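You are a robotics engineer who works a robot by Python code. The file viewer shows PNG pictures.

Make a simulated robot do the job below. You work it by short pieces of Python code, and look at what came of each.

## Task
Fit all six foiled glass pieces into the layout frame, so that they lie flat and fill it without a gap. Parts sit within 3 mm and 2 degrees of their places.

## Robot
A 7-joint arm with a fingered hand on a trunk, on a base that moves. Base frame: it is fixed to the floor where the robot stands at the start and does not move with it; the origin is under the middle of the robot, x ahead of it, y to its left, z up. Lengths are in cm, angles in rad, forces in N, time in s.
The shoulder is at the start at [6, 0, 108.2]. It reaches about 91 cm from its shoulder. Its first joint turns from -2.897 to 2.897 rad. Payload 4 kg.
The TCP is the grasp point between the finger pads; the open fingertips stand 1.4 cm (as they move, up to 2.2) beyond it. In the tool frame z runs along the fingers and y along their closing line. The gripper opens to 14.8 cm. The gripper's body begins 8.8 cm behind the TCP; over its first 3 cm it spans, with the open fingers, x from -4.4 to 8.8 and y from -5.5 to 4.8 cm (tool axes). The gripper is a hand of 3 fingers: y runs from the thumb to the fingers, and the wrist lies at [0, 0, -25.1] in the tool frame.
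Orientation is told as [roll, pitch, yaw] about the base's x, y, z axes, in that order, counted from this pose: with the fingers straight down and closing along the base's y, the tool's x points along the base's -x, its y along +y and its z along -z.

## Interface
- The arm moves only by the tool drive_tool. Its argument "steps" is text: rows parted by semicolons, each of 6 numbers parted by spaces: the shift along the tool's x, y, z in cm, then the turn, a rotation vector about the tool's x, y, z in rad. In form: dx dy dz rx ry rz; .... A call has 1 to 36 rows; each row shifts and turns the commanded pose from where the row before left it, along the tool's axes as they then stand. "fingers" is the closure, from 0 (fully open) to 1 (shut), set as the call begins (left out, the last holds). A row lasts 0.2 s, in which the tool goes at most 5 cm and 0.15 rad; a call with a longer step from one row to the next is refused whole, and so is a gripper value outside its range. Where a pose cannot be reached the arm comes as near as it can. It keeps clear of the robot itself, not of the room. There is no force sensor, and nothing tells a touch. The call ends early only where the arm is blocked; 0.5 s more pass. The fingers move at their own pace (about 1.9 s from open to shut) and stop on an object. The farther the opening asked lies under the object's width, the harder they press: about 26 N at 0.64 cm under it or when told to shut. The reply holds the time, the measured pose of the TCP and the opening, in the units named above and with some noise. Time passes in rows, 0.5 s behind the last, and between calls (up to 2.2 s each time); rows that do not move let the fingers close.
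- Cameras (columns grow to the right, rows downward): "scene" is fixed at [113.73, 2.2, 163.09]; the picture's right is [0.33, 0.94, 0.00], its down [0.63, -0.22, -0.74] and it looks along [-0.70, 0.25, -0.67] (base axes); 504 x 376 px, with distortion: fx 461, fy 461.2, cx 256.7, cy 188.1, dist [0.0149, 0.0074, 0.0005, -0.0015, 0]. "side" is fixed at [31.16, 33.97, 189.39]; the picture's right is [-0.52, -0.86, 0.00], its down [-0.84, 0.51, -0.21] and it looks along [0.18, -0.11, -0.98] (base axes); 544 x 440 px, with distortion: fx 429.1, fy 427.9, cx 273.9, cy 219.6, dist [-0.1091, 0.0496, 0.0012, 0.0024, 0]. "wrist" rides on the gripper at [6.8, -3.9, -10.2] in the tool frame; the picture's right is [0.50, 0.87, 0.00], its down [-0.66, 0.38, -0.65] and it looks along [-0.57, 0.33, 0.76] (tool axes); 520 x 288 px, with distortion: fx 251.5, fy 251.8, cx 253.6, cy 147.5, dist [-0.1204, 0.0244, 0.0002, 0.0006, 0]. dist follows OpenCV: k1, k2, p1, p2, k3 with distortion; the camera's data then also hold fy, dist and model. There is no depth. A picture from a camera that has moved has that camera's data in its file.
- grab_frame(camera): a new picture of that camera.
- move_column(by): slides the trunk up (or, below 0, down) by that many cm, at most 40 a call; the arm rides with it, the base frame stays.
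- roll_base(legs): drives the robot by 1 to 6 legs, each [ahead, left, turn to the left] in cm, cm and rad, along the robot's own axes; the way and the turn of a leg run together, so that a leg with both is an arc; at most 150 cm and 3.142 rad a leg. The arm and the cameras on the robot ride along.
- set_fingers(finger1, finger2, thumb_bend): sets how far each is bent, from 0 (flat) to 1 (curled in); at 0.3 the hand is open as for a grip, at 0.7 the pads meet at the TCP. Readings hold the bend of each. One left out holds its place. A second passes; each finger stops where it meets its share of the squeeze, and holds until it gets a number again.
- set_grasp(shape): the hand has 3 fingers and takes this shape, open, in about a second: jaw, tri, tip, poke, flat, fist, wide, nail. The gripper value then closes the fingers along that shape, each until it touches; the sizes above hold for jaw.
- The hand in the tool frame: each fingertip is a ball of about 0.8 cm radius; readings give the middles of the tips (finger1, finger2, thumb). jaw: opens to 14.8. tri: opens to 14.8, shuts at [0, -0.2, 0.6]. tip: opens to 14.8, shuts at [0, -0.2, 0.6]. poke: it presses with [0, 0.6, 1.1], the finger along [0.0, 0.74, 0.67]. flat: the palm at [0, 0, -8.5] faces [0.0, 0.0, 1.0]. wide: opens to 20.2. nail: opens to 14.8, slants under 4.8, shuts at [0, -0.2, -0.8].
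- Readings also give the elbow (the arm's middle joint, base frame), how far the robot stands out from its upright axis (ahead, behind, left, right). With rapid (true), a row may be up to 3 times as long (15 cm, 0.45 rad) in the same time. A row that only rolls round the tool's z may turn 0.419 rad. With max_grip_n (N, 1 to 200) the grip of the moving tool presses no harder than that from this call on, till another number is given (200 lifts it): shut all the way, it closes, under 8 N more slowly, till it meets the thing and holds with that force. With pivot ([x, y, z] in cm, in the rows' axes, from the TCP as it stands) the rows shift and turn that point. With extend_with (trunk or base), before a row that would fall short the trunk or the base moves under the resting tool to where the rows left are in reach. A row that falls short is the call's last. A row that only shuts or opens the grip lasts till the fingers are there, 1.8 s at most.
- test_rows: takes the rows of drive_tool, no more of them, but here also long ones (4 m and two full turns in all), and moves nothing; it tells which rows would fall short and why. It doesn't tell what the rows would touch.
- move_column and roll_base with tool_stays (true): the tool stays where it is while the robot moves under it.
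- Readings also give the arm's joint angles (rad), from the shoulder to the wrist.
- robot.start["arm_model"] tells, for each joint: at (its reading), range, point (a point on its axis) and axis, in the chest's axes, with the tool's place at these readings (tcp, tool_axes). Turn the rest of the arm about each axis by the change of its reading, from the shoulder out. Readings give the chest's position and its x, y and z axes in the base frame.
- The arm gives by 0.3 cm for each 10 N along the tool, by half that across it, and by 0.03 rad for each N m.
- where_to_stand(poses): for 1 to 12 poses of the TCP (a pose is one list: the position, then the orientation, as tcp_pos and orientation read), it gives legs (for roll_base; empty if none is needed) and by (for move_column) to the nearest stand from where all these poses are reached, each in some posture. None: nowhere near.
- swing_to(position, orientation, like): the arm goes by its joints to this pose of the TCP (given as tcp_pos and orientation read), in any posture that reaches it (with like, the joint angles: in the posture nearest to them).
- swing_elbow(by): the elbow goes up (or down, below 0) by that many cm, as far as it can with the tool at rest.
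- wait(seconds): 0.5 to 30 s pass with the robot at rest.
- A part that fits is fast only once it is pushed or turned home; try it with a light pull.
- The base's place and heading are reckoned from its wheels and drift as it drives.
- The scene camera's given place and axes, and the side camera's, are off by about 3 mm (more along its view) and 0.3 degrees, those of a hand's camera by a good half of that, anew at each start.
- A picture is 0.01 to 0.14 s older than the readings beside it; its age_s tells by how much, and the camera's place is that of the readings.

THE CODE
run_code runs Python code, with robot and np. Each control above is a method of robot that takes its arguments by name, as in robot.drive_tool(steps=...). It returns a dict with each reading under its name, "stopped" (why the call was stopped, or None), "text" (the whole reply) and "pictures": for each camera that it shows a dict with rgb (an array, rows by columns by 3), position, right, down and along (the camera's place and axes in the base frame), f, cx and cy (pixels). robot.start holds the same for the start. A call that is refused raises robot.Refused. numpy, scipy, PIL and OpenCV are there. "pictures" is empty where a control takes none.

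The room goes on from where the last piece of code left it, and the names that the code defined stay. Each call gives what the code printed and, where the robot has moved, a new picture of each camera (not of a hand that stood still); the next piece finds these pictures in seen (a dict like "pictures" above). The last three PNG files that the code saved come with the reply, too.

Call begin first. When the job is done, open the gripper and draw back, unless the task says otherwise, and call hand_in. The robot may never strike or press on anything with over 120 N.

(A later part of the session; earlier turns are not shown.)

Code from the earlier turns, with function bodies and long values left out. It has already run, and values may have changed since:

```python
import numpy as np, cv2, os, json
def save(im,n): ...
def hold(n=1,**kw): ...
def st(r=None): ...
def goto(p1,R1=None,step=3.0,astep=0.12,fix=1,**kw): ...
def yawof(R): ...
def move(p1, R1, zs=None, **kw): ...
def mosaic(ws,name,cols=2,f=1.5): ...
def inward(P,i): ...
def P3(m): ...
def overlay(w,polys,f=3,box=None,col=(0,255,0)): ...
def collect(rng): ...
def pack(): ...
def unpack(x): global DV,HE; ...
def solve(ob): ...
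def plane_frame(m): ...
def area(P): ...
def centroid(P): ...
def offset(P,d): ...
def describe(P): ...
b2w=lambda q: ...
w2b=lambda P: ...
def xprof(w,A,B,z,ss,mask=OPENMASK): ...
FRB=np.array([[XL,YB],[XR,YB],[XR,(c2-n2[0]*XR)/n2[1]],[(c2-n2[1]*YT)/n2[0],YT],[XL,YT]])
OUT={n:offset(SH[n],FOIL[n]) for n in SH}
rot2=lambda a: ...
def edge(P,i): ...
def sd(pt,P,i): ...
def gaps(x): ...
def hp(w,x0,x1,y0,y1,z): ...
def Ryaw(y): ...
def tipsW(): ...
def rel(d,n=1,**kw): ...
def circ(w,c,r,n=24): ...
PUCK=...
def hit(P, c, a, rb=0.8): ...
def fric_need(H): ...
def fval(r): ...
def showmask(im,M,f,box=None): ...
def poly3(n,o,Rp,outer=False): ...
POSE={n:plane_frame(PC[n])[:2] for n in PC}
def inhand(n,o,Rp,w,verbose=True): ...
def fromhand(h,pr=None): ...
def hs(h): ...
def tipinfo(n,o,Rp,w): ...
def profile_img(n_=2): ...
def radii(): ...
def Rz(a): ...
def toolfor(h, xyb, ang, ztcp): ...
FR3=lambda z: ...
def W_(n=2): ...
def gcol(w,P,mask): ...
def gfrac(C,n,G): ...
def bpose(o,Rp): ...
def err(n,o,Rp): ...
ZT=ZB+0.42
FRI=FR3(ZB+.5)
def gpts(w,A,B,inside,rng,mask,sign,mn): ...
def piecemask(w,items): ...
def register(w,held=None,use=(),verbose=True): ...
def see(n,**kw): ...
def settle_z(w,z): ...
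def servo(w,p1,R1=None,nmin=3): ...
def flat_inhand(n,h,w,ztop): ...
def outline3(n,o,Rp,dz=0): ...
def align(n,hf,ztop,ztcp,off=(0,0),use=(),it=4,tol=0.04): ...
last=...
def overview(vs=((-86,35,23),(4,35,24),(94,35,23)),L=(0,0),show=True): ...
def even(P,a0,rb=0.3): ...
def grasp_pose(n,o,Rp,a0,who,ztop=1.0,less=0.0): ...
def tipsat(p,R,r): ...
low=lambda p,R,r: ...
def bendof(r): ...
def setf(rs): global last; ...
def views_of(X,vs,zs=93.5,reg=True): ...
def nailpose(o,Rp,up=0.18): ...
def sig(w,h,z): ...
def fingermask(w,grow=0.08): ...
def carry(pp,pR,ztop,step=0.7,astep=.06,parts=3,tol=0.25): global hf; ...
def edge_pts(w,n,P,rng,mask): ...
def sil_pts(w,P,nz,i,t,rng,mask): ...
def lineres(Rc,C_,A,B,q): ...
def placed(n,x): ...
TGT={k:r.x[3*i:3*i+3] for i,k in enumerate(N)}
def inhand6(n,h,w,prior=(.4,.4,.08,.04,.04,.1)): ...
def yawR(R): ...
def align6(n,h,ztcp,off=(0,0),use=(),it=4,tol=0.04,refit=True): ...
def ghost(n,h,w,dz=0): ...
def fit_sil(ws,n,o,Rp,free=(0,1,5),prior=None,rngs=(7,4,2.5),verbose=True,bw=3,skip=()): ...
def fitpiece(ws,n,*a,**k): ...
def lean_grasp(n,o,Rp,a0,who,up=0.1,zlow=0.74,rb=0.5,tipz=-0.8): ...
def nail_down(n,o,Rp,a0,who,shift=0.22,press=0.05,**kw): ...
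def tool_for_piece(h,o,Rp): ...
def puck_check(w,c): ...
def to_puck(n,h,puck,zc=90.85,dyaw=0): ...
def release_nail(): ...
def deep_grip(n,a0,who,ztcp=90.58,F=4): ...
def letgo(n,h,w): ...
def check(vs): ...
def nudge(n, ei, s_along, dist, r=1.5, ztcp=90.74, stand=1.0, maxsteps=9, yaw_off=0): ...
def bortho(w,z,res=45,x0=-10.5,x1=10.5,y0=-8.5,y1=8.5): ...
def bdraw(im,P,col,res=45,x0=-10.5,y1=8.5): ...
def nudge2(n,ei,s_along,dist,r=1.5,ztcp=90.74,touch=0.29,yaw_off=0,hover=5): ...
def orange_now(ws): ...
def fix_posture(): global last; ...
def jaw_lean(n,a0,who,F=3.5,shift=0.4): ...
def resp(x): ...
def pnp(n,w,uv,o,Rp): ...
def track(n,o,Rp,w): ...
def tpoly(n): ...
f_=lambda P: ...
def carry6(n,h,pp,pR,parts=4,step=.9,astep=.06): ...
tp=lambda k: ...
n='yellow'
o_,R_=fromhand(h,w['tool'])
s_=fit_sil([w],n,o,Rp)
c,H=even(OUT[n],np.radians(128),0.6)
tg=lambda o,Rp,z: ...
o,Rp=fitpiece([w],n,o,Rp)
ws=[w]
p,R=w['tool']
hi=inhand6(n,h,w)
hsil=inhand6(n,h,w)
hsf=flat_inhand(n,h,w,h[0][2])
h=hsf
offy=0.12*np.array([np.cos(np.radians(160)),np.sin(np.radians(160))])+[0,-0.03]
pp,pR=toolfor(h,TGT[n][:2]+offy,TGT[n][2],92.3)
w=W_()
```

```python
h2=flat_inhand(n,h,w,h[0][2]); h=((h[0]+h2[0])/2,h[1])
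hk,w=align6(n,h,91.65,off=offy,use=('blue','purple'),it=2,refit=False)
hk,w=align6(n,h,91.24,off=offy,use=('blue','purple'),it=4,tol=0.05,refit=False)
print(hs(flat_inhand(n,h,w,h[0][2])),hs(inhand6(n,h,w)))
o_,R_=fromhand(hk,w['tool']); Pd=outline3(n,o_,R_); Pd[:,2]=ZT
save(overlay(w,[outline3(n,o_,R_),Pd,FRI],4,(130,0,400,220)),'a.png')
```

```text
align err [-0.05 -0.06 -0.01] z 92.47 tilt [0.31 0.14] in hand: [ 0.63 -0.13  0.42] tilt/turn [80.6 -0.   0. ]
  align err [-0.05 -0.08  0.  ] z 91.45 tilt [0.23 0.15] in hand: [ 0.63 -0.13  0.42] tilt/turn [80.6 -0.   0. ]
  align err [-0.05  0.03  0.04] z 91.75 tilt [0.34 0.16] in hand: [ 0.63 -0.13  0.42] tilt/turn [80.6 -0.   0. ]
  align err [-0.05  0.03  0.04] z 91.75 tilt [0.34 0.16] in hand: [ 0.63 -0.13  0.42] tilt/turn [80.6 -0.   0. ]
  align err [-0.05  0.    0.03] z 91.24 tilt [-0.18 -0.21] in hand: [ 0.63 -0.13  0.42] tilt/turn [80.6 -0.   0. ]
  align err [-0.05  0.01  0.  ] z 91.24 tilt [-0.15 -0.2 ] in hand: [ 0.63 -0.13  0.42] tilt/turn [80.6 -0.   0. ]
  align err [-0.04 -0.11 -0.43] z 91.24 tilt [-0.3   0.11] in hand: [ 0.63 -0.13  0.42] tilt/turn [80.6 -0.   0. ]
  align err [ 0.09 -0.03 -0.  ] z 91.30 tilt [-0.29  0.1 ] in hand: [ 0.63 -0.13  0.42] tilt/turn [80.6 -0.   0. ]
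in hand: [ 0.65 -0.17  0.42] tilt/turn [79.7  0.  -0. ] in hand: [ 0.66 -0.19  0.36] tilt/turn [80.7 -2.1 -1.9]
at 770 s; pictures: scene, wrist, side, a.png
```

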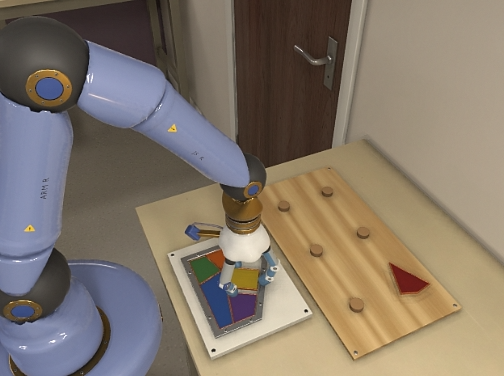

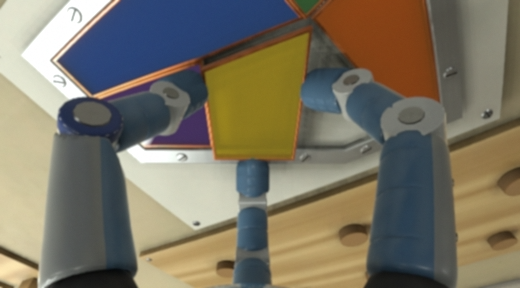

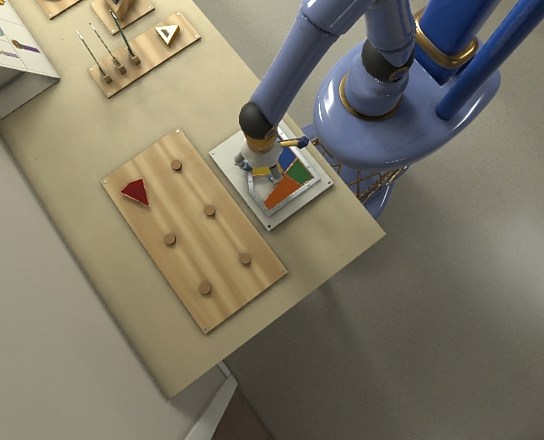

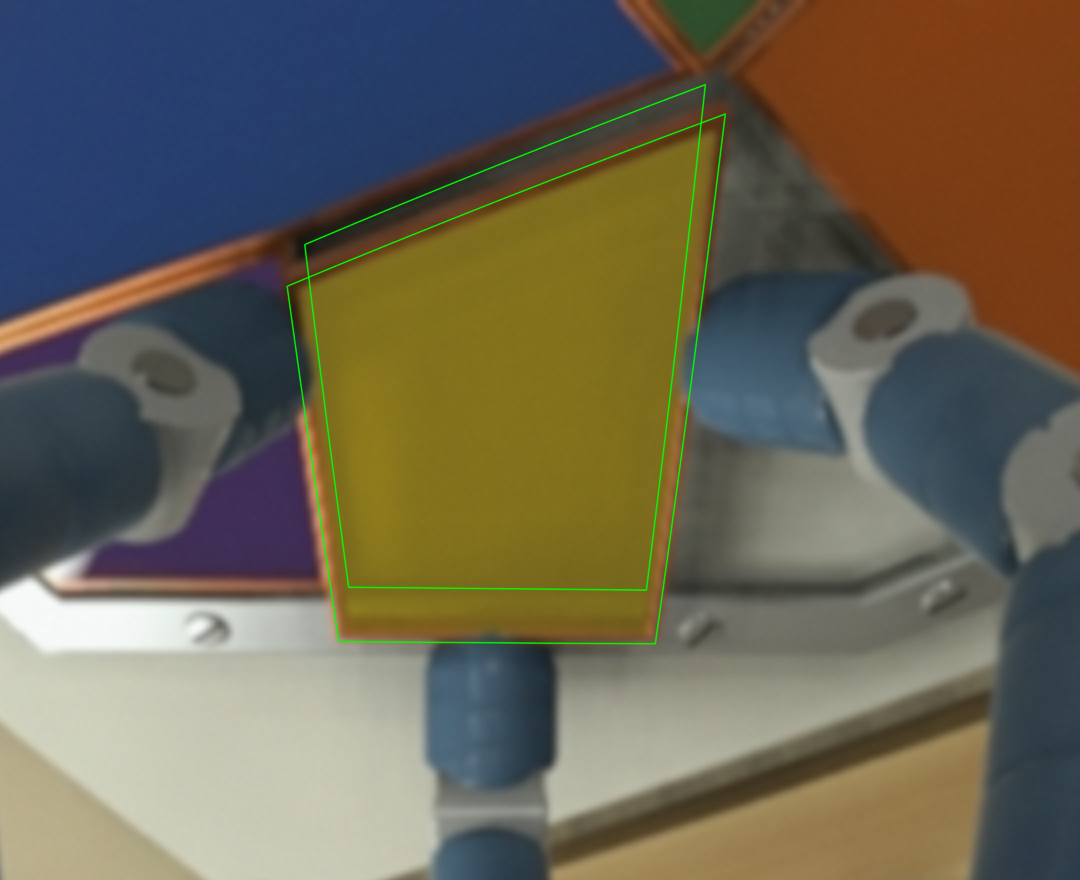

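```python
letgo(n,hk,w); ws=check(((94,35,23),(150,30,22),(-86,35,23)))
```

```text
reg [ 0.03 -0.02  0.05] [-0.     -0.0006  0.0011] [('wb0', 62), ('wb1', 60), ('wb2', 70), ('wb3', 59)] +9 frame
reg [ 0.03 -0.09  0.09] [0.0001 0.0007 0.0008] [('wb0', 47), ('wb1', 13), ('wb2', 66), ('wb3', 59)] +9 frame
reg [-0.06 -0.07 -0.05] [-0.0003 -0.0013  0.0011] [('wb0', 70), ('wb1', 59), ('wb2', 80), ('wb3', 60)] +10 frame
blue err [ 0.06 -0.08 -0.11] flat fit [ 0.07 -0.08 -0.03] corner heights [0.43 0.39 0.46 0.48 0.45]
green err [ 0.11 -0.01 -0.67] flat fit [ 0.11 -0.01 -0.56] corner heights [0.43 0.37 0.41 0.48]
orange err [-0.15 -0.11 -1.88] flat fit [-0.14 -0.07 -0.9 ] corner heights [0.52 0.58 0.22 0.14]
purple err [ 0.09 -0.12 -0.13] flat fit [ 0.08 -0.12 -0.23] corner heights [0.38 0.39 0.43 0.44]
yellow err [-0.1  -0.05 -0.11] flat fit [-0.1  -0.05 -0.16] corner heights [0.43 0.42 0.4  0.4 ]
at 788 s; pictures: scene, wrist, side, b.png, a.png
```

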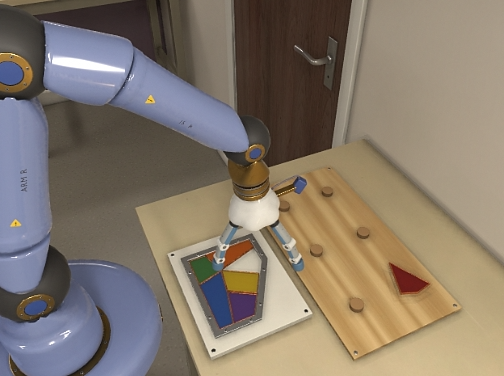

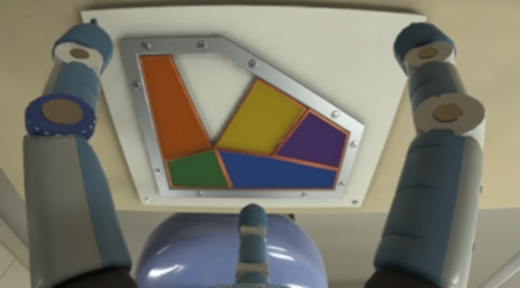

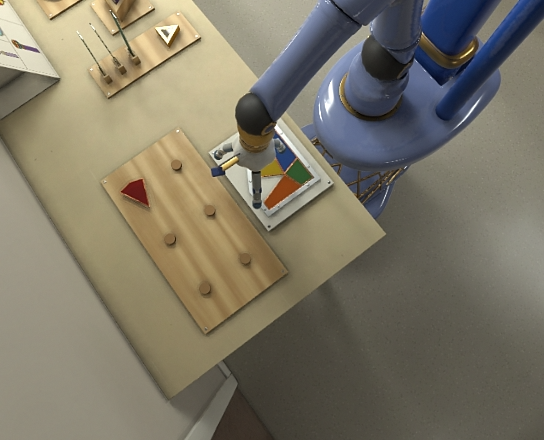

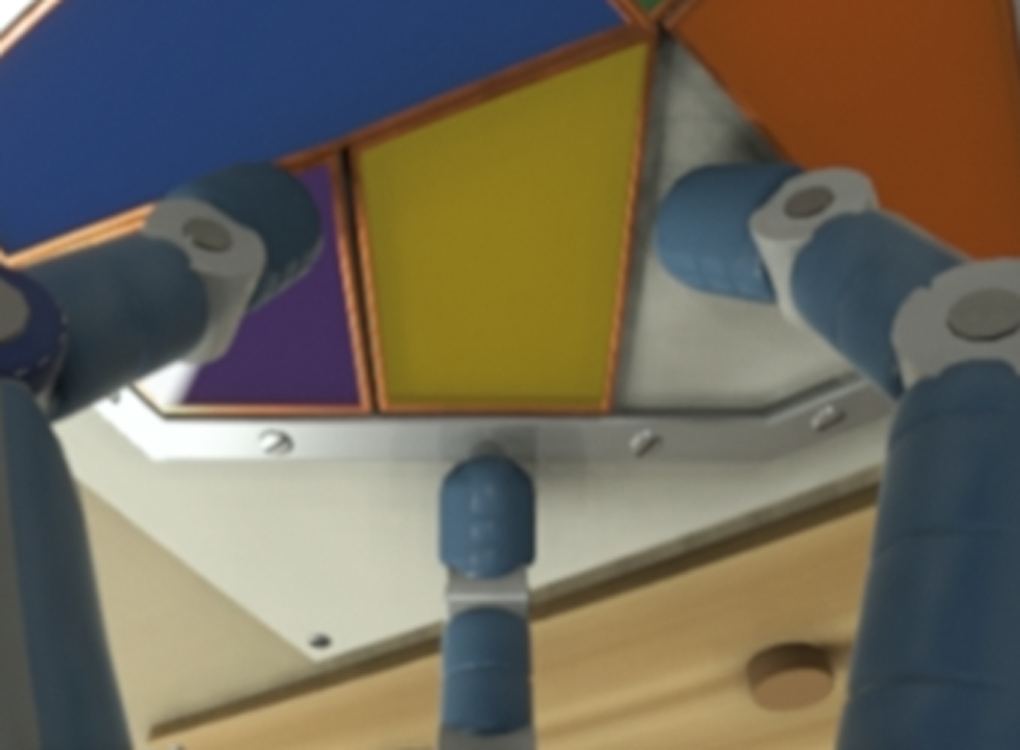

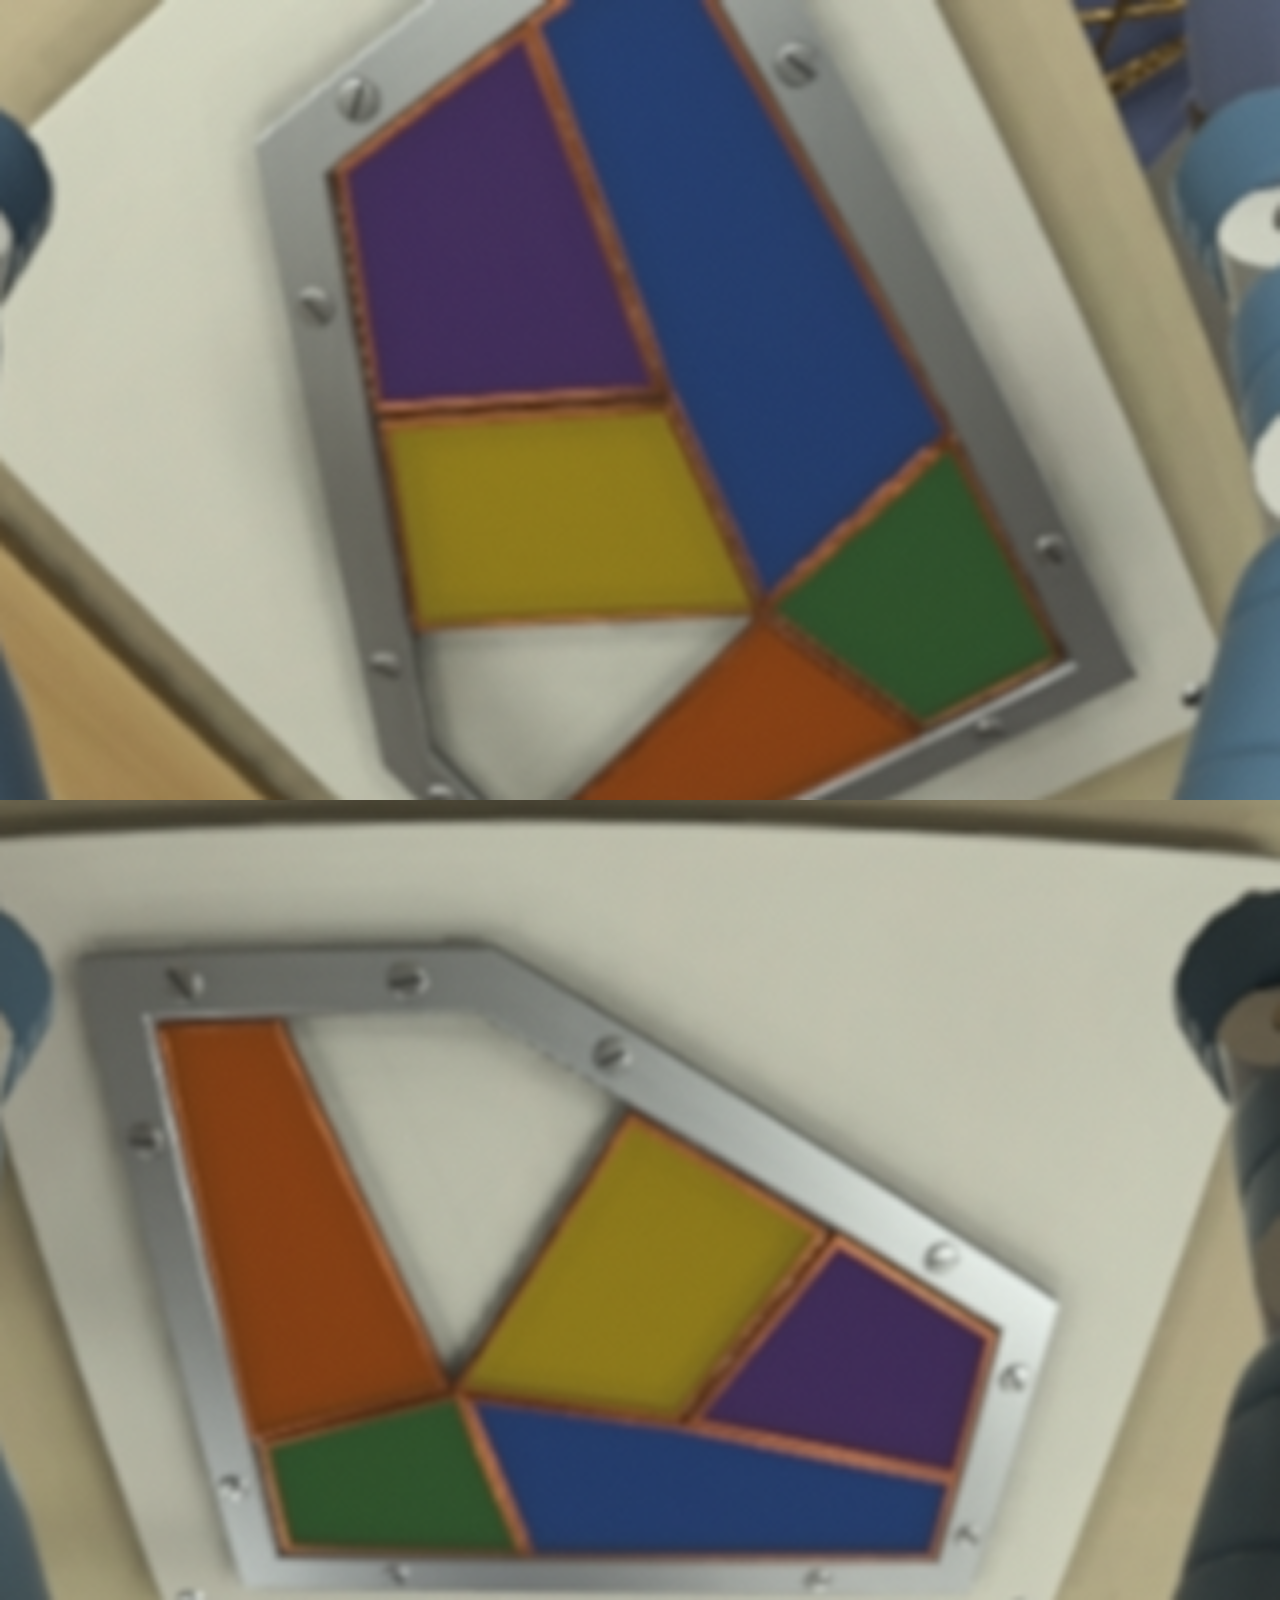

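```python
def nudge3(n,ei,s_along,dist,r=1.2,ztcp=90.74,yaw_off=0,hover=5,tmin=-0.15,start=0.9):
    o,Rp=POSE[n]; P=outline3(n,o,Rp); A,B=edge(P,ei); t=(B-A)/np.linalg.norm(B-A); iw=inward(P,ei); iw[2]=0
    cpt=A+t*((o-A)@t+s_along); az=np.arctan2(iw[1],iw[0])+yaw_off; R=Ryaw(az-np.radians(30)); f2=np.array([np.cos(az),np.sin(az),0])
    p=cpt-iw*start-f2*r; p[2]=ztcp
    print('tips (board):',w2b(tipsat(p,R,r)).round(1).tolist())
    hold(1,fingers=fval(r),max_grip_n=10)
    if hover and not move(p+[0,0,hover],R): return
    goto(p+[0,0,1.0],R,step=1.2); w=register(W_(),verbose=False); servo(w,p,R,4); o0=None; ws=[]
    for k in range(12):
        w=register(W_(),verbose=False); gap=(cpt-(w['tool'][0]+f2*r))@iw; ok_,Rk=fitpiece([w],n,o,Rp,verbose=False,rngs=(5,3,2.5)); ws.append(w)
        if o0 is None: o0=ok_.copy()
        mv=(ok_-o0)@iw; print('  finger to edge %.2f z %.2f moved %.2f'%(gap,w['tool'][0][2],mv),err(n,ok_,Rk).round(2))
        if mv>dist-.04 or gap<tmin: break
        rel(iw*(.18 if gap>.65 else .08)+[0,0,np.clip(ztcp-w['tool'][0][2],-.1,.1)*.3],2)
    rel(-iw*.3,2); rel([0,0,3],3)
    mosaic([x['rgb'][20:250,110:410] for x in (ws[0],ws[-1])],'b.png',2,2.5)
n='yellow'; nudge3(n,3,0.0,0.18,yaw_off=np.radians(-28),tmin=0.05); hold(1,fingers=0); rel([0,0,4],3); ws=check(((-86,35,23),(94,35,23),(150,30,22)))
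```

```text
tips (board): [[-2.2, 4.6], [-2.1, 2.5], [-3.9, 3.5]]
  finger to edge 0.87 z 90.82 moved 0.00 [-0.11 -0.04 -0.11]
  finger to edge 0.71 z 90.77 moved 0.00 [-0.11 -0.04 -0.07]
  finger to edge 0.47 z 90.76 moved 0.16 [ 0.03 -0.13 -0.01]
reg [ 0.01 -0.01 -0.05] [ 0.0002 -0.0001 -0.0005] [('wb0', 70), ('wb1', 58), ('wb2', 64), ('wb3', 61)] +10 frame
reg [ 0.01 -0.04 -0.02] [ 0.0004 -0.0004  0.0007] [('wb0', 80), ('wb1', 59), ('wb2', 69), ('wb3', 60)] +9 frame
reg [-0.11 -0.09  0.08] [-0.0008  0.0017  0.0011] [('wb0', 49), ('wb1', 13), ('wb2', 67), ('wb3', 60)] +9 frame
blue err [ 0.07 -0.09 -0.17] flat fit [ 0.08 -0.09 -0.13] corner heights [0.44 0.39 0.44 0.47 0.45]
green err [ 0.11 -0.03 -0.84] flat fit [ 0.1  -0.03 -0.75] corner heights [0.43 0.38 0.42 0.48]
orange err [-0.03 -0.09  0.15] flat fit [-0.13 -0.08 -0.78] corner heights [0.6  0.45 0.55 0.83]
purple err [ 0.08 -0.12 -0.23] flat fit [ 0.08 -0.12 -0.23] corner heights [0.39 0.39 0.42 0.42]
yellow err [ 0.04 -0.15 -0.14] flat fit [ 0.03 -0.15 -0.13] corner heights [0.44 0.42 0.38 0.39]
at 811 s; pictures: scene, wrist, side, b.png, a.png
```

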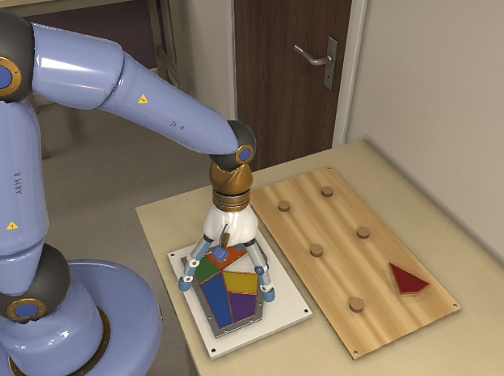

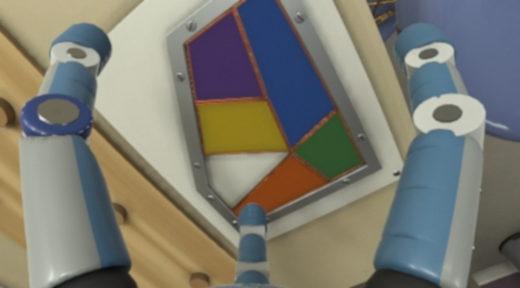

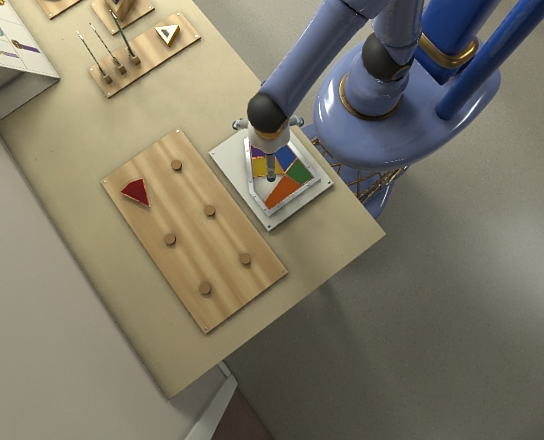

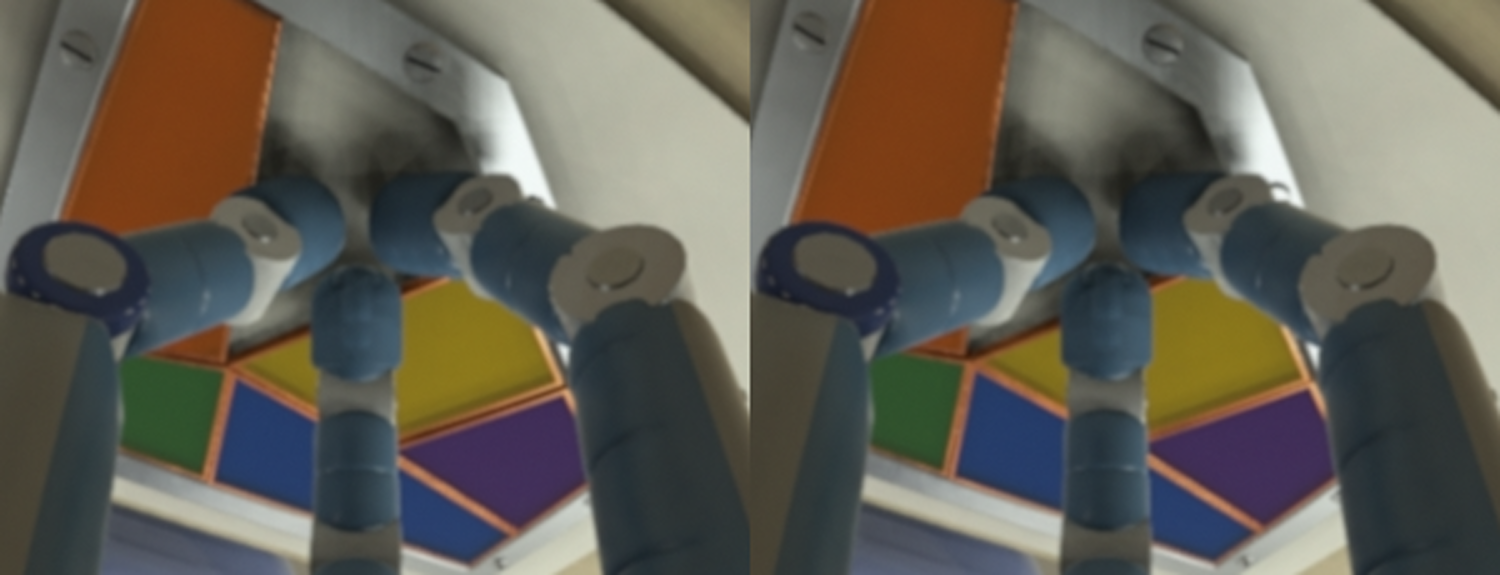

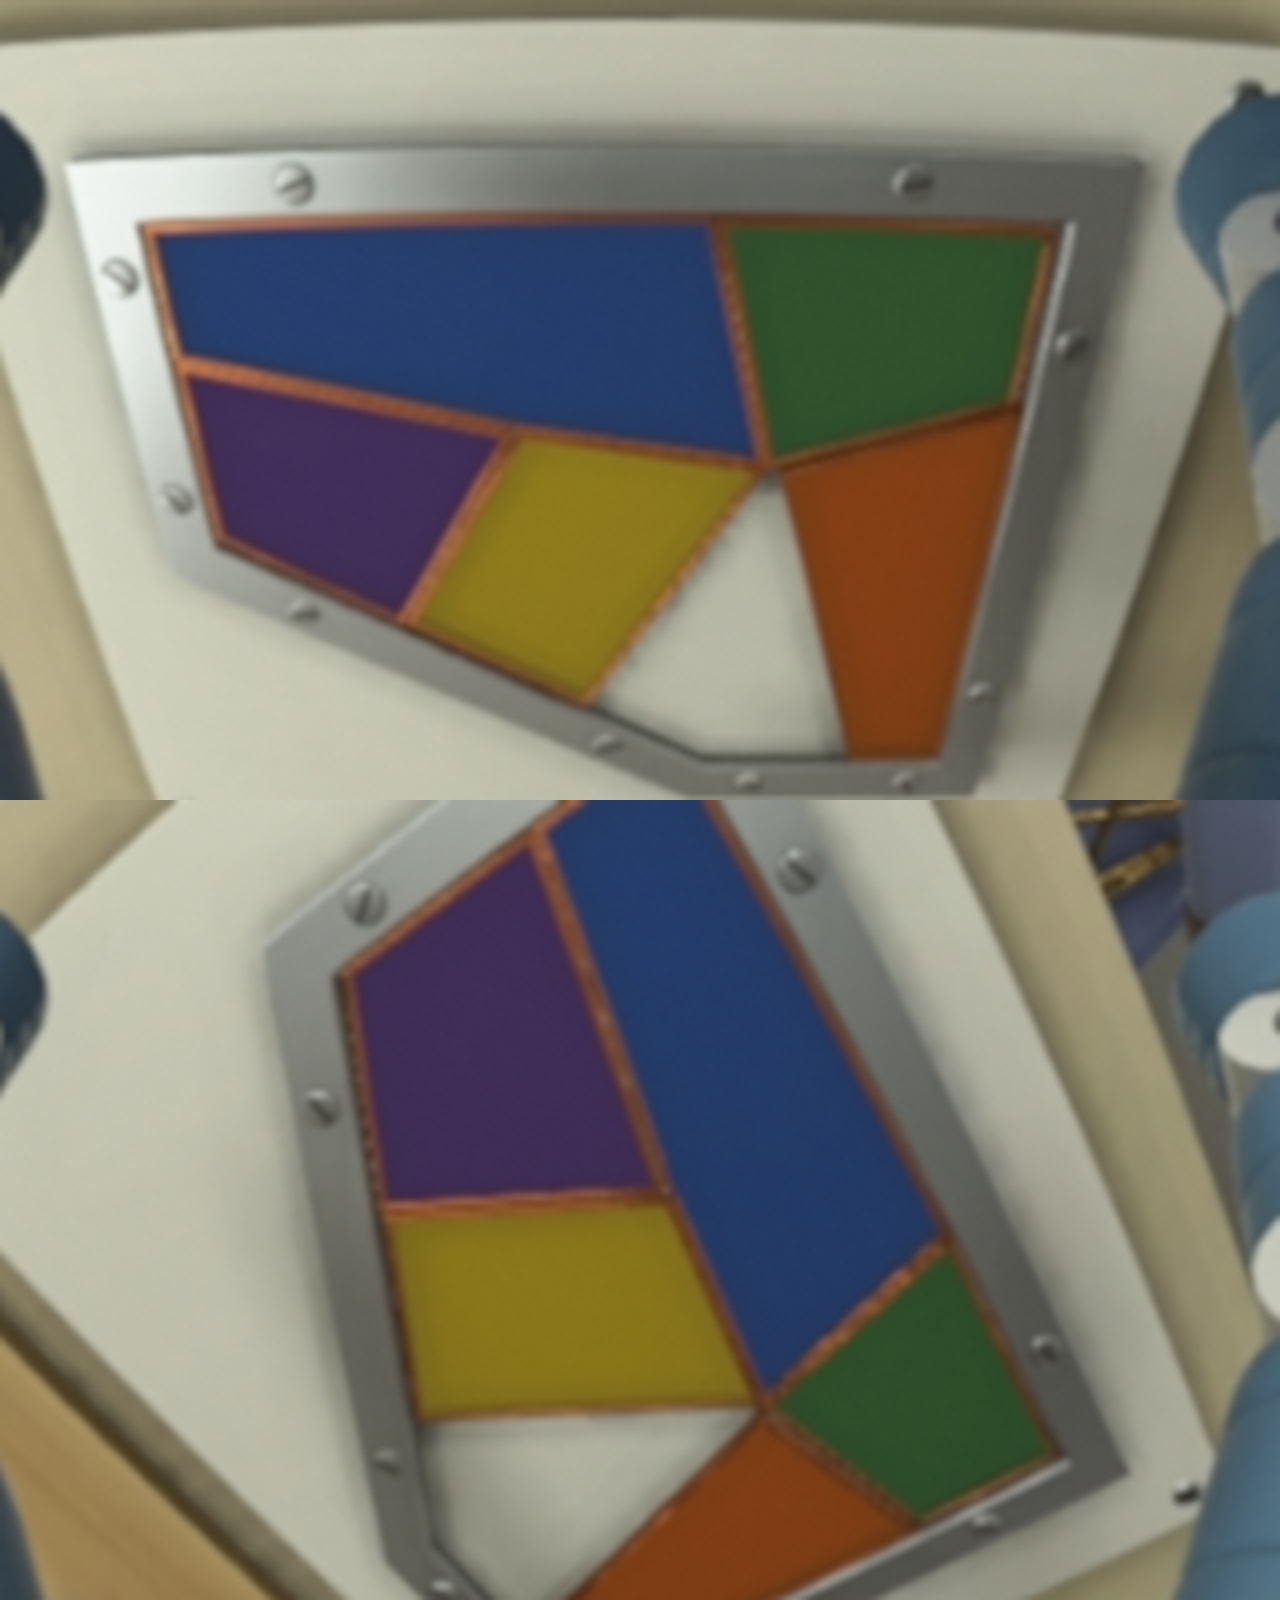

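```python
try: print(orange_now(ws))
except Exception as e: print(e)
wsY=ws
n='red'; print(POSE['red'][0],np.degrees(yawR(POSE['red'][1])))
print(move(np.array([74,43,100.]),Ryaw(np.radians(60)))); w=W_(); 
f1=fitpiece([w],n,*POSE[n]); f2=fit_sil([w],n,*POSE[n]); print(f1[0],f2[0],np.degrees([yawR(f1[1]),yawR(f2[1])]))
save(overlay(w,[outline3(n,*f1)],3),'a.png')
```

```text
orange sil [-0.13 -0.06  0.22] 6dof [-0.13 -0.05 -0.21] [0.54 0.51 0.32 0.43] inner [-0.13 -0.08 -0.78]
None
[76.11441161 46.89957248 90.28658179] 0.0
True
red fit [ 0.029 -0.009 -0.001 -0.193] chi2 4.3 pts [[(0, 20), (1, 19), (2, 54), (3, 53)]]
red sil fit [-0.078 -0.03  -0.001 -0.249] chi2 12.2 [(0, 22), (1, 21), (2, 57), (3, 56)]
[76.14309282 46.89098767 90.28658179] [76.03612476 46.8699206  90.28658179] [-0.0853948  -0.04379862]
at 814 s; pictures: scene, wrist, side, a.png
```

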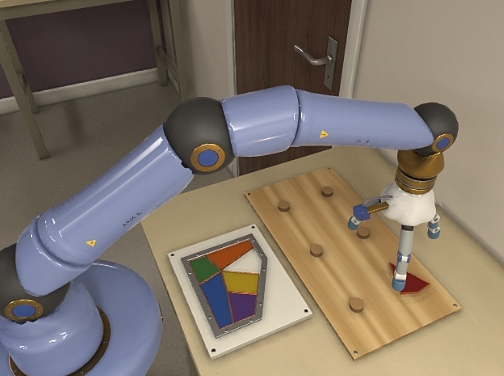

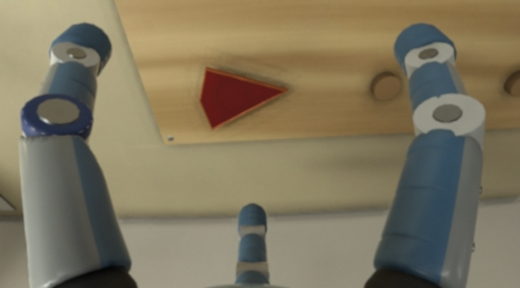

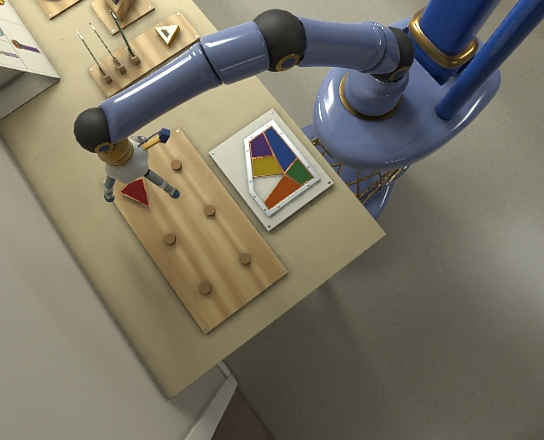

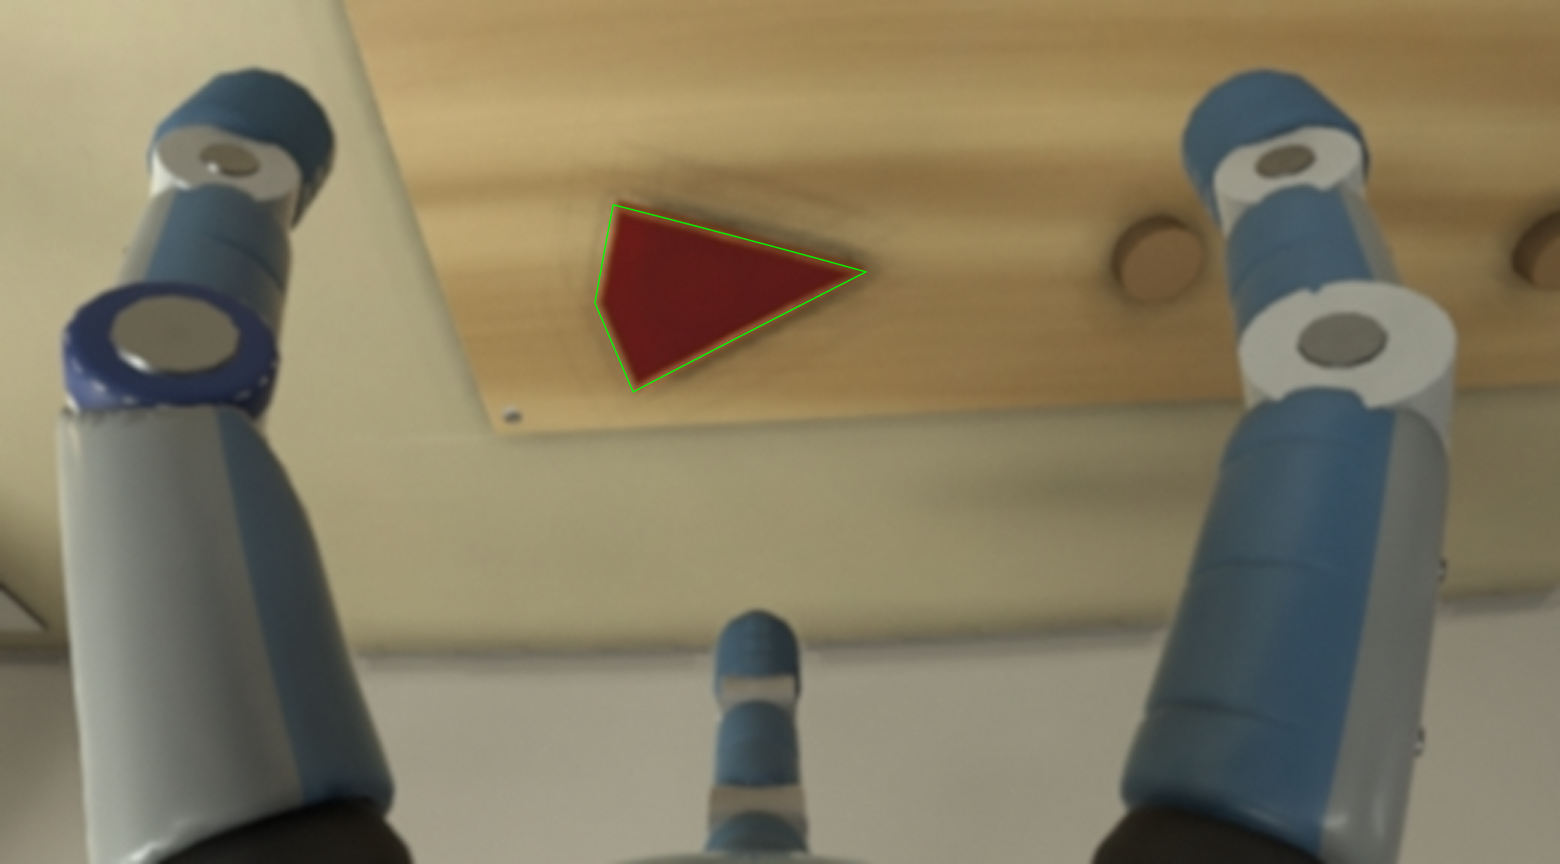

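```python
o,Rp=np.r_[(f1[0][:2]+f2[0][:2])/2,90.26],f1[1]; a0=20
c,H=even(OUT[n],np.radians(a0),0.6); r0=H[0][0]; print(r0,c,[(h_[1],round(float(h_[2]),1),int(h_[3])) for h_ in H])
tg=lambda o,Rp,z:(np.r_[(o+Rp@np.r_[c,0])[:2],z],Ryaw(np.radians(a0-30)+yawR(Rp)))
hold(1,fingers=fval(r0+.7),max_grip_n=10); print(move(*tg(o,Rp,96)))
goto(*tg(o,Rp,92.3),step=1.2); w=W_(); o,Rp=fitpiece([w],n,o,Rp)
servo(w,*tg(o,Rp,91.2)); w=W_(); o,Rp=fitpiece([w],n,o,Rp)
for k in range(5):
    gp,gR=tg(o,Rp,90.70); p,R=w['tool']; d=gp-p; print(d.round(2),tipinfo(n,o,Rp,w),last['tcp_pos'])
    if abs(d[2])<.07 and np.abs(d[:2]).max()<.13: break
    servo(w,p+d*[.5,.5,.7],R,3); w=W_(); o,Rp=fitpiece([w],n,o,Rp,verbose=False)
f2=fit_sil([w],n,o,Rp); b6=fitpiece([w],n,o,Rp,free=range(6)); print(o,f2[0],b6[0])
save(overlay(w,[outline3(n,o,Rp)],4,(130,0,400,220)),'a.png')
```

```text
3.032017003426262 [0.55244558 0.01700788] [(1, 0.7, 6), (2, 4.2, 19), (3, 1.9, 6)]
True
red fit [ 0.014  0.118 -0.001  0.283] chi2 8.3 pts [[(0, 27), (1, 33), (2, 80), (3, 72)]]
red fit [-0.085 -0.036  0.002  0.062] chi2 5.1 pts [[(0, 26), (1, 25), (2, 80), (3, 80)]]
[-0.06  0.01 -0.45] e2 out 1.09 up 0.29 | e1 out 1.24 up 0.22 | e3 out 1.22 up 0.31 [76.68, 46.95, 91.22]
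[-0.01 -0.   -0.22] e2 out 1.12 up 0.05 | e1 out 1.20 up 0.00 | e3 out 1.22 up 0.07 [76.66, 47.0, 90.83]
[-0.08 -0.05  0.05] e2 out 1.13 up -0.21 | e1 out 1.27 up -0.27 | e3 out 1.15 up -0.19 [76.72, 46.97, 90.76]
red sil fit [-0.03   0.03   0.004 -0.112] chi2 19.8 [(0, 31), (1, 23), (2, 68), (3, 64)]
red fit [ 0.016  0.006 -0.037 -0.006 -0.005 -0.002  0.015] chi2 5.2 pts [[(0, 26), (1, 21), (2, 80), (3, 80)]]
[76.02086838 46.92797641 90.26      ] [75.99131047 46.95772812 90.26      ] [76.03726639 46.93412054 90.22257108]
at 824 s; pictures: scene, wrist, side, a.png
```

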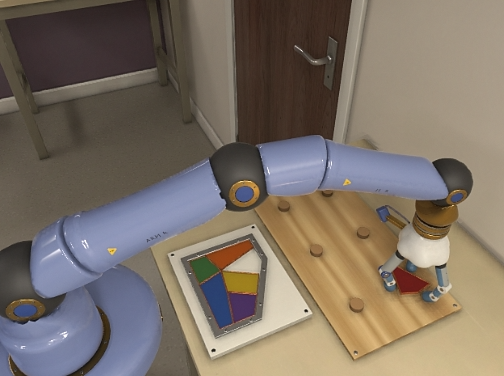

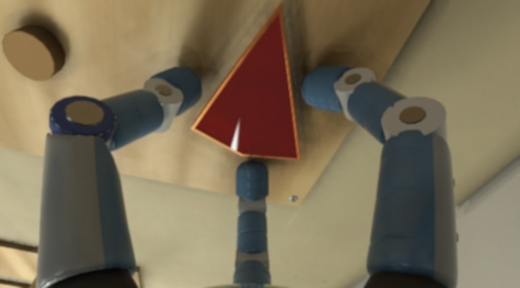

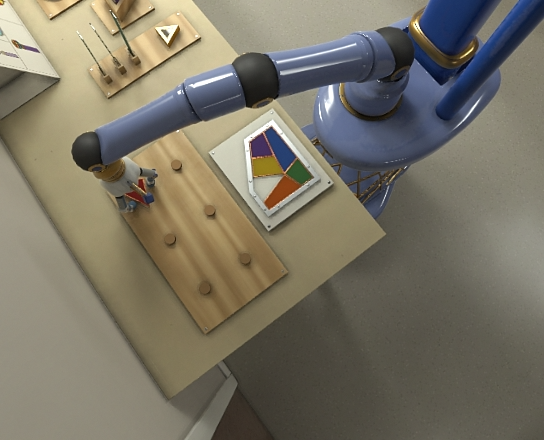

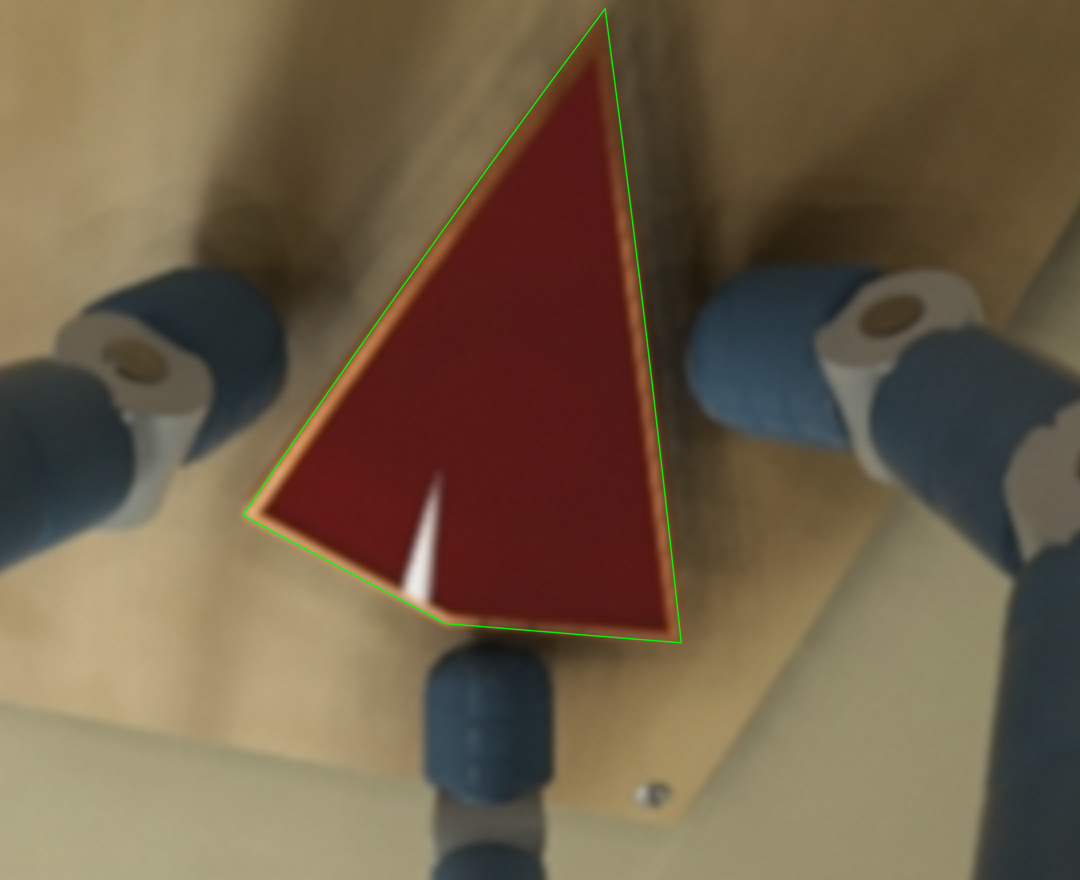

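```python
o[2]=90.24
hold(10,fingers=1.0,max_grip_n=2.5); hold(4,fingers=1.0,max_grip_n=4); w=W_(); o,Rp=fitpiece([w],n,o,Rp); print(radii(),tipinfo(n,o,Rp,w)); ws=[w]
p,R=w['tool']; h=(R.T@(o-p),R.T@Rp); print(hs(h),'| 6dof',hs(inhand6(n,h,w)))
rel([0,0,.6],4); w=W_(); ws.append(w); print(radii(),hs(inhand6(n,h,w)))
rel([0,0,1.0],3); w=W_(); ws.append(w); hi=inhand6(n,h,w); print(radii(),hs(hi)); st()
USESIL={'red'}; hsil=inhand6(n,h,w); hsf=flat_inhand(n,h,w,h[0][2]); USESIL=set(); print('sil',hs(hsil),hs(hsf),'inner flat',hs(flat_inhand(n,h,w,h[0][2])))
mosaic([x['rgb'][0:200,110:410] for x in ws],'a.png',2,2.5)
```

```text
red fit [0.153 0.117 0.032 0.224] chi2 4.3 pts [[(0, 25), (1, 21), (2, 61), (3, 55)]]
[3.08 3.01 2.91] e2 out 0.68 up -0.17 | e1 out 0.50 up -0.14 | e3 out 0.60 up -0.21
in hand: [ 0.48 -0.03  0.4 ] tilt/turn [-1.678e+02  1.000e-01 -1.000e-01] | 6dof in hand: [ 0.5  -0.04  0.39] tilt/turn [-1.678e+02 -2.000e-01  1.000e-01]
[3.08 3.1  2.91] in hand: [ 0.52 -0.05  0.39] tilt/turn [-1.673e+02 -1.000e-01 -5.000e-01]
[3.08 3.1  2.91] in hand: [ 0.51 -0.05  0.39] tilt/turn [-167.3    0.    -0.4]
t 830.0 pos [76.66, 46.99, 92.32] ori [0.001, -0.001, -0.184] w 4.32 bend [0.58, 0.57, 0.59] tips [[2.65, 1.56, 0.54], [-2.75, 1.44, 0.63], [0.04, -2.91, 0.61]] stop None
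sil in hand: [ 0.53 -0.04  0.38] tilt/turn [-167.2    1.    -1. ] in hand: [ 0.56 -0.04  0.4 ] tilt/turn [-167.1    0.     0. ] inner flat in hand: [ 0.5  -0.04  0.4 ] tilt/turn [-167.2    0.     0. ]
at 830 s; pictures: scene, wrist, side, a.png
```

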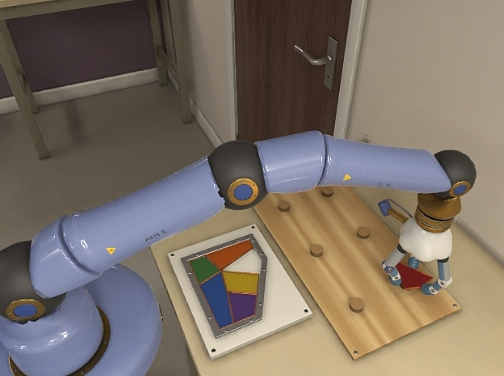

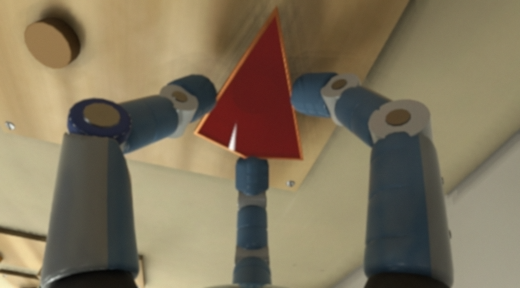

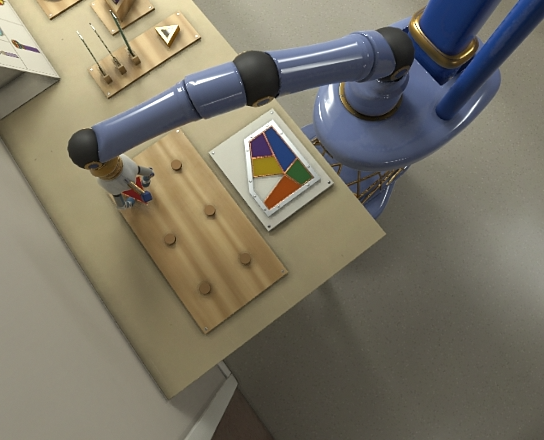

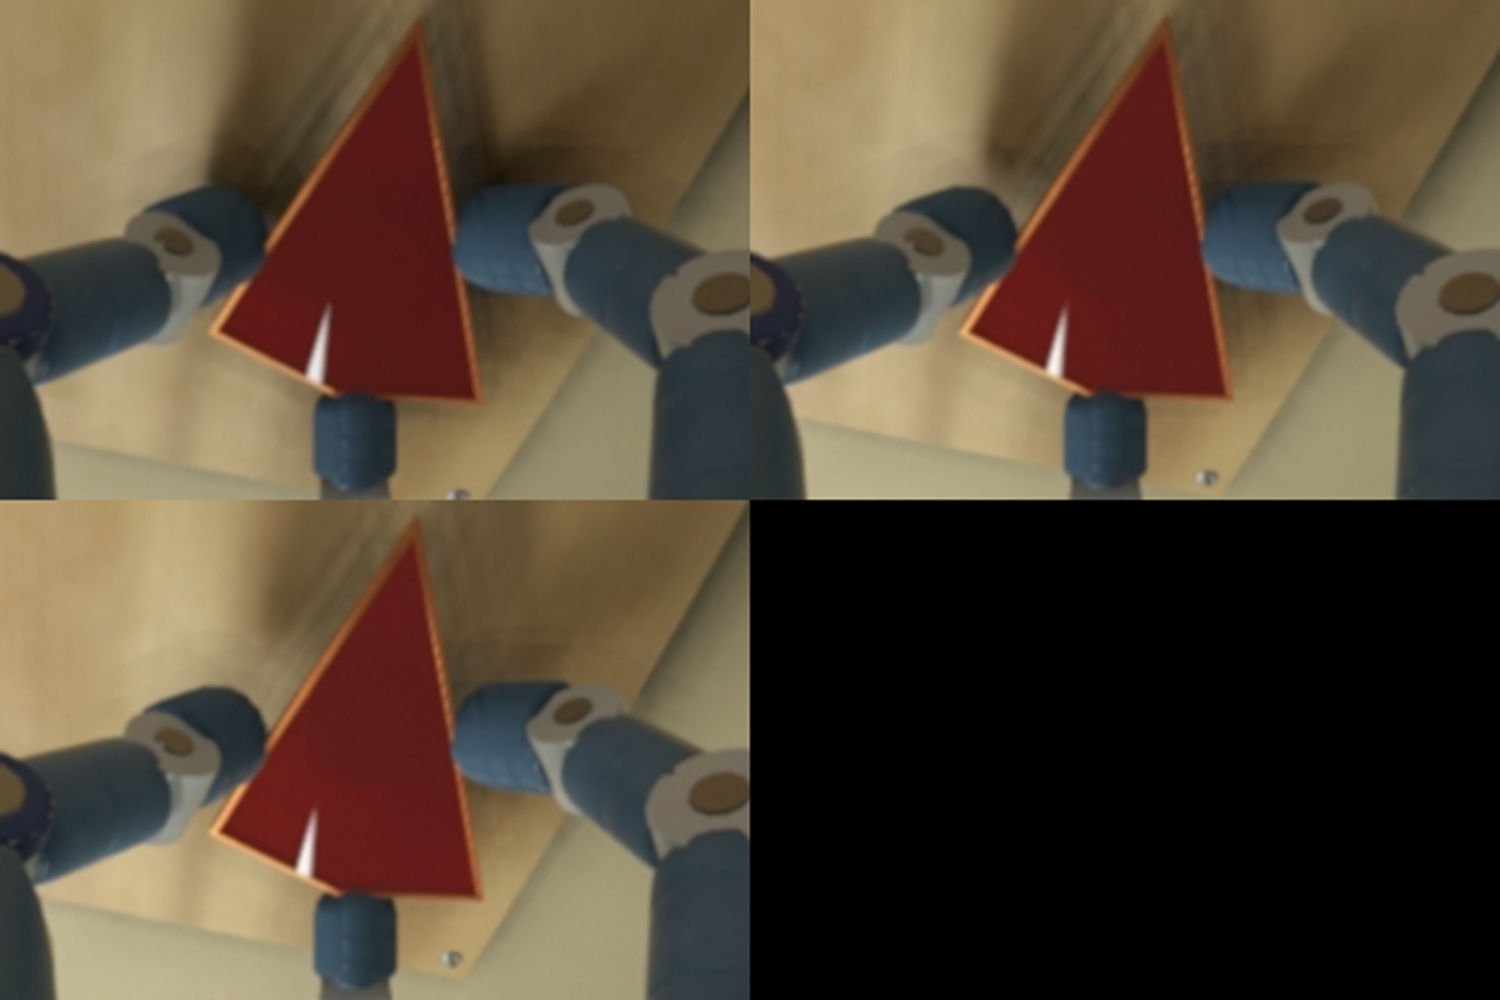

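```python
def bpoly(k):
    x,y,a=bpose(*POSE[k]); return OUT[k]@Rz(a)[:2,:2].T+[x,y]
def clear_red(d):
    x,y,a=TGT['red']+np.r_[d[:2],np.radians(d[2])]; P=OUT['red']@Rz(a)[:2,:2].T+[x,y]; F=np.array(FRB)[:,:2]
    return np.array([min(-sd(q,F,2) for q in P)-.03,min(-sd(q,F,3) for q in P)-.03,min(sd(q,bpoly('orange'),3) for q in P),min(sd(q,bpoly('yellow'),3) for q in P),sd(P[3],bpoly('blue'),4)+.1,sd(P[3],bpoly('green'),3)+.1])
from scipy.optimize import minimize
print(clear_red(np.zeros(3)).round(2)); r_=minimize(lambda d:np.log(np.exp(-clear_red(d)*40).sum())+.5*d[2]**2,np.zeros(3),method='Nelder-Mead',options=dict(initial_simplex=np.vstack([np.zeros(3),np.eye(3)*.1]))); print(r_.x.round(2),clear_red(r_.x).round(2))
offr=r_.x[:2]
h=flat_inhand(n,h,w,0.39); pp,pR=toolfor(h,TGT[n][:2]+offr,TGT[n][2],92.3); print(pp,yawof(pR))
ok=carry6(n,h,pp,pR,5)
w=W_(); print(hs(flat_inhand(n,h,w,h[0][2]))); save(overlay(w,[outline3(n,*fromhand(h,w['tool']))],3,(110,0,410,240)),'a.png')
```

```text
[0.15 0.18 0.21 0.19 0.27 0.3 ]
[-0.02 -0.05 -0.2 ] [0.2  0.22 0.19 0.2  0.22 0.27]
[60.42170811 20.26498987 92.3       ] 1.1666087023559584
turn 1.3506087023559585 q7 -0.059
  carry [73.41, 41.52, 92.26] [3.08 3.1  2.91] in hand: [ 0.52 -0.08  0.38] tilt/turn [-166.5    0.5   -0.7]
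  carry [70.03, 36.39, 92.33] [3.08 3.1  2.91] in hand: [ 0.5  -0.06  0.38] tilt/turn [-166.7   -0.4    0.2]
  carry [67.19, 30.94, 92.3] [3.08 3.1  2.91] in hand: [ 0.49 -0.06  0.37] tilt/turn [-166.5    0.5   -0.7]
  carry [63.58, 25.48, 92.54] [3.08 3.1  2.91] in hand: [ 0.5  -0.06  0.36] tilt/turn [-166.3    0.5   -1.7]
  carry [60.46, 20.32, 92.3] [3.08 3.1  2.91] in hand: [ 0.51 -0.07  0.39] tilt/turn [-166.3    1.9    0.6]
in hand: [ 0.53 -0.07  0.39] tilt/turn [-166.3    0.    -0. ]
at 839 s; pictures: scene, wrist, side, a.png
```

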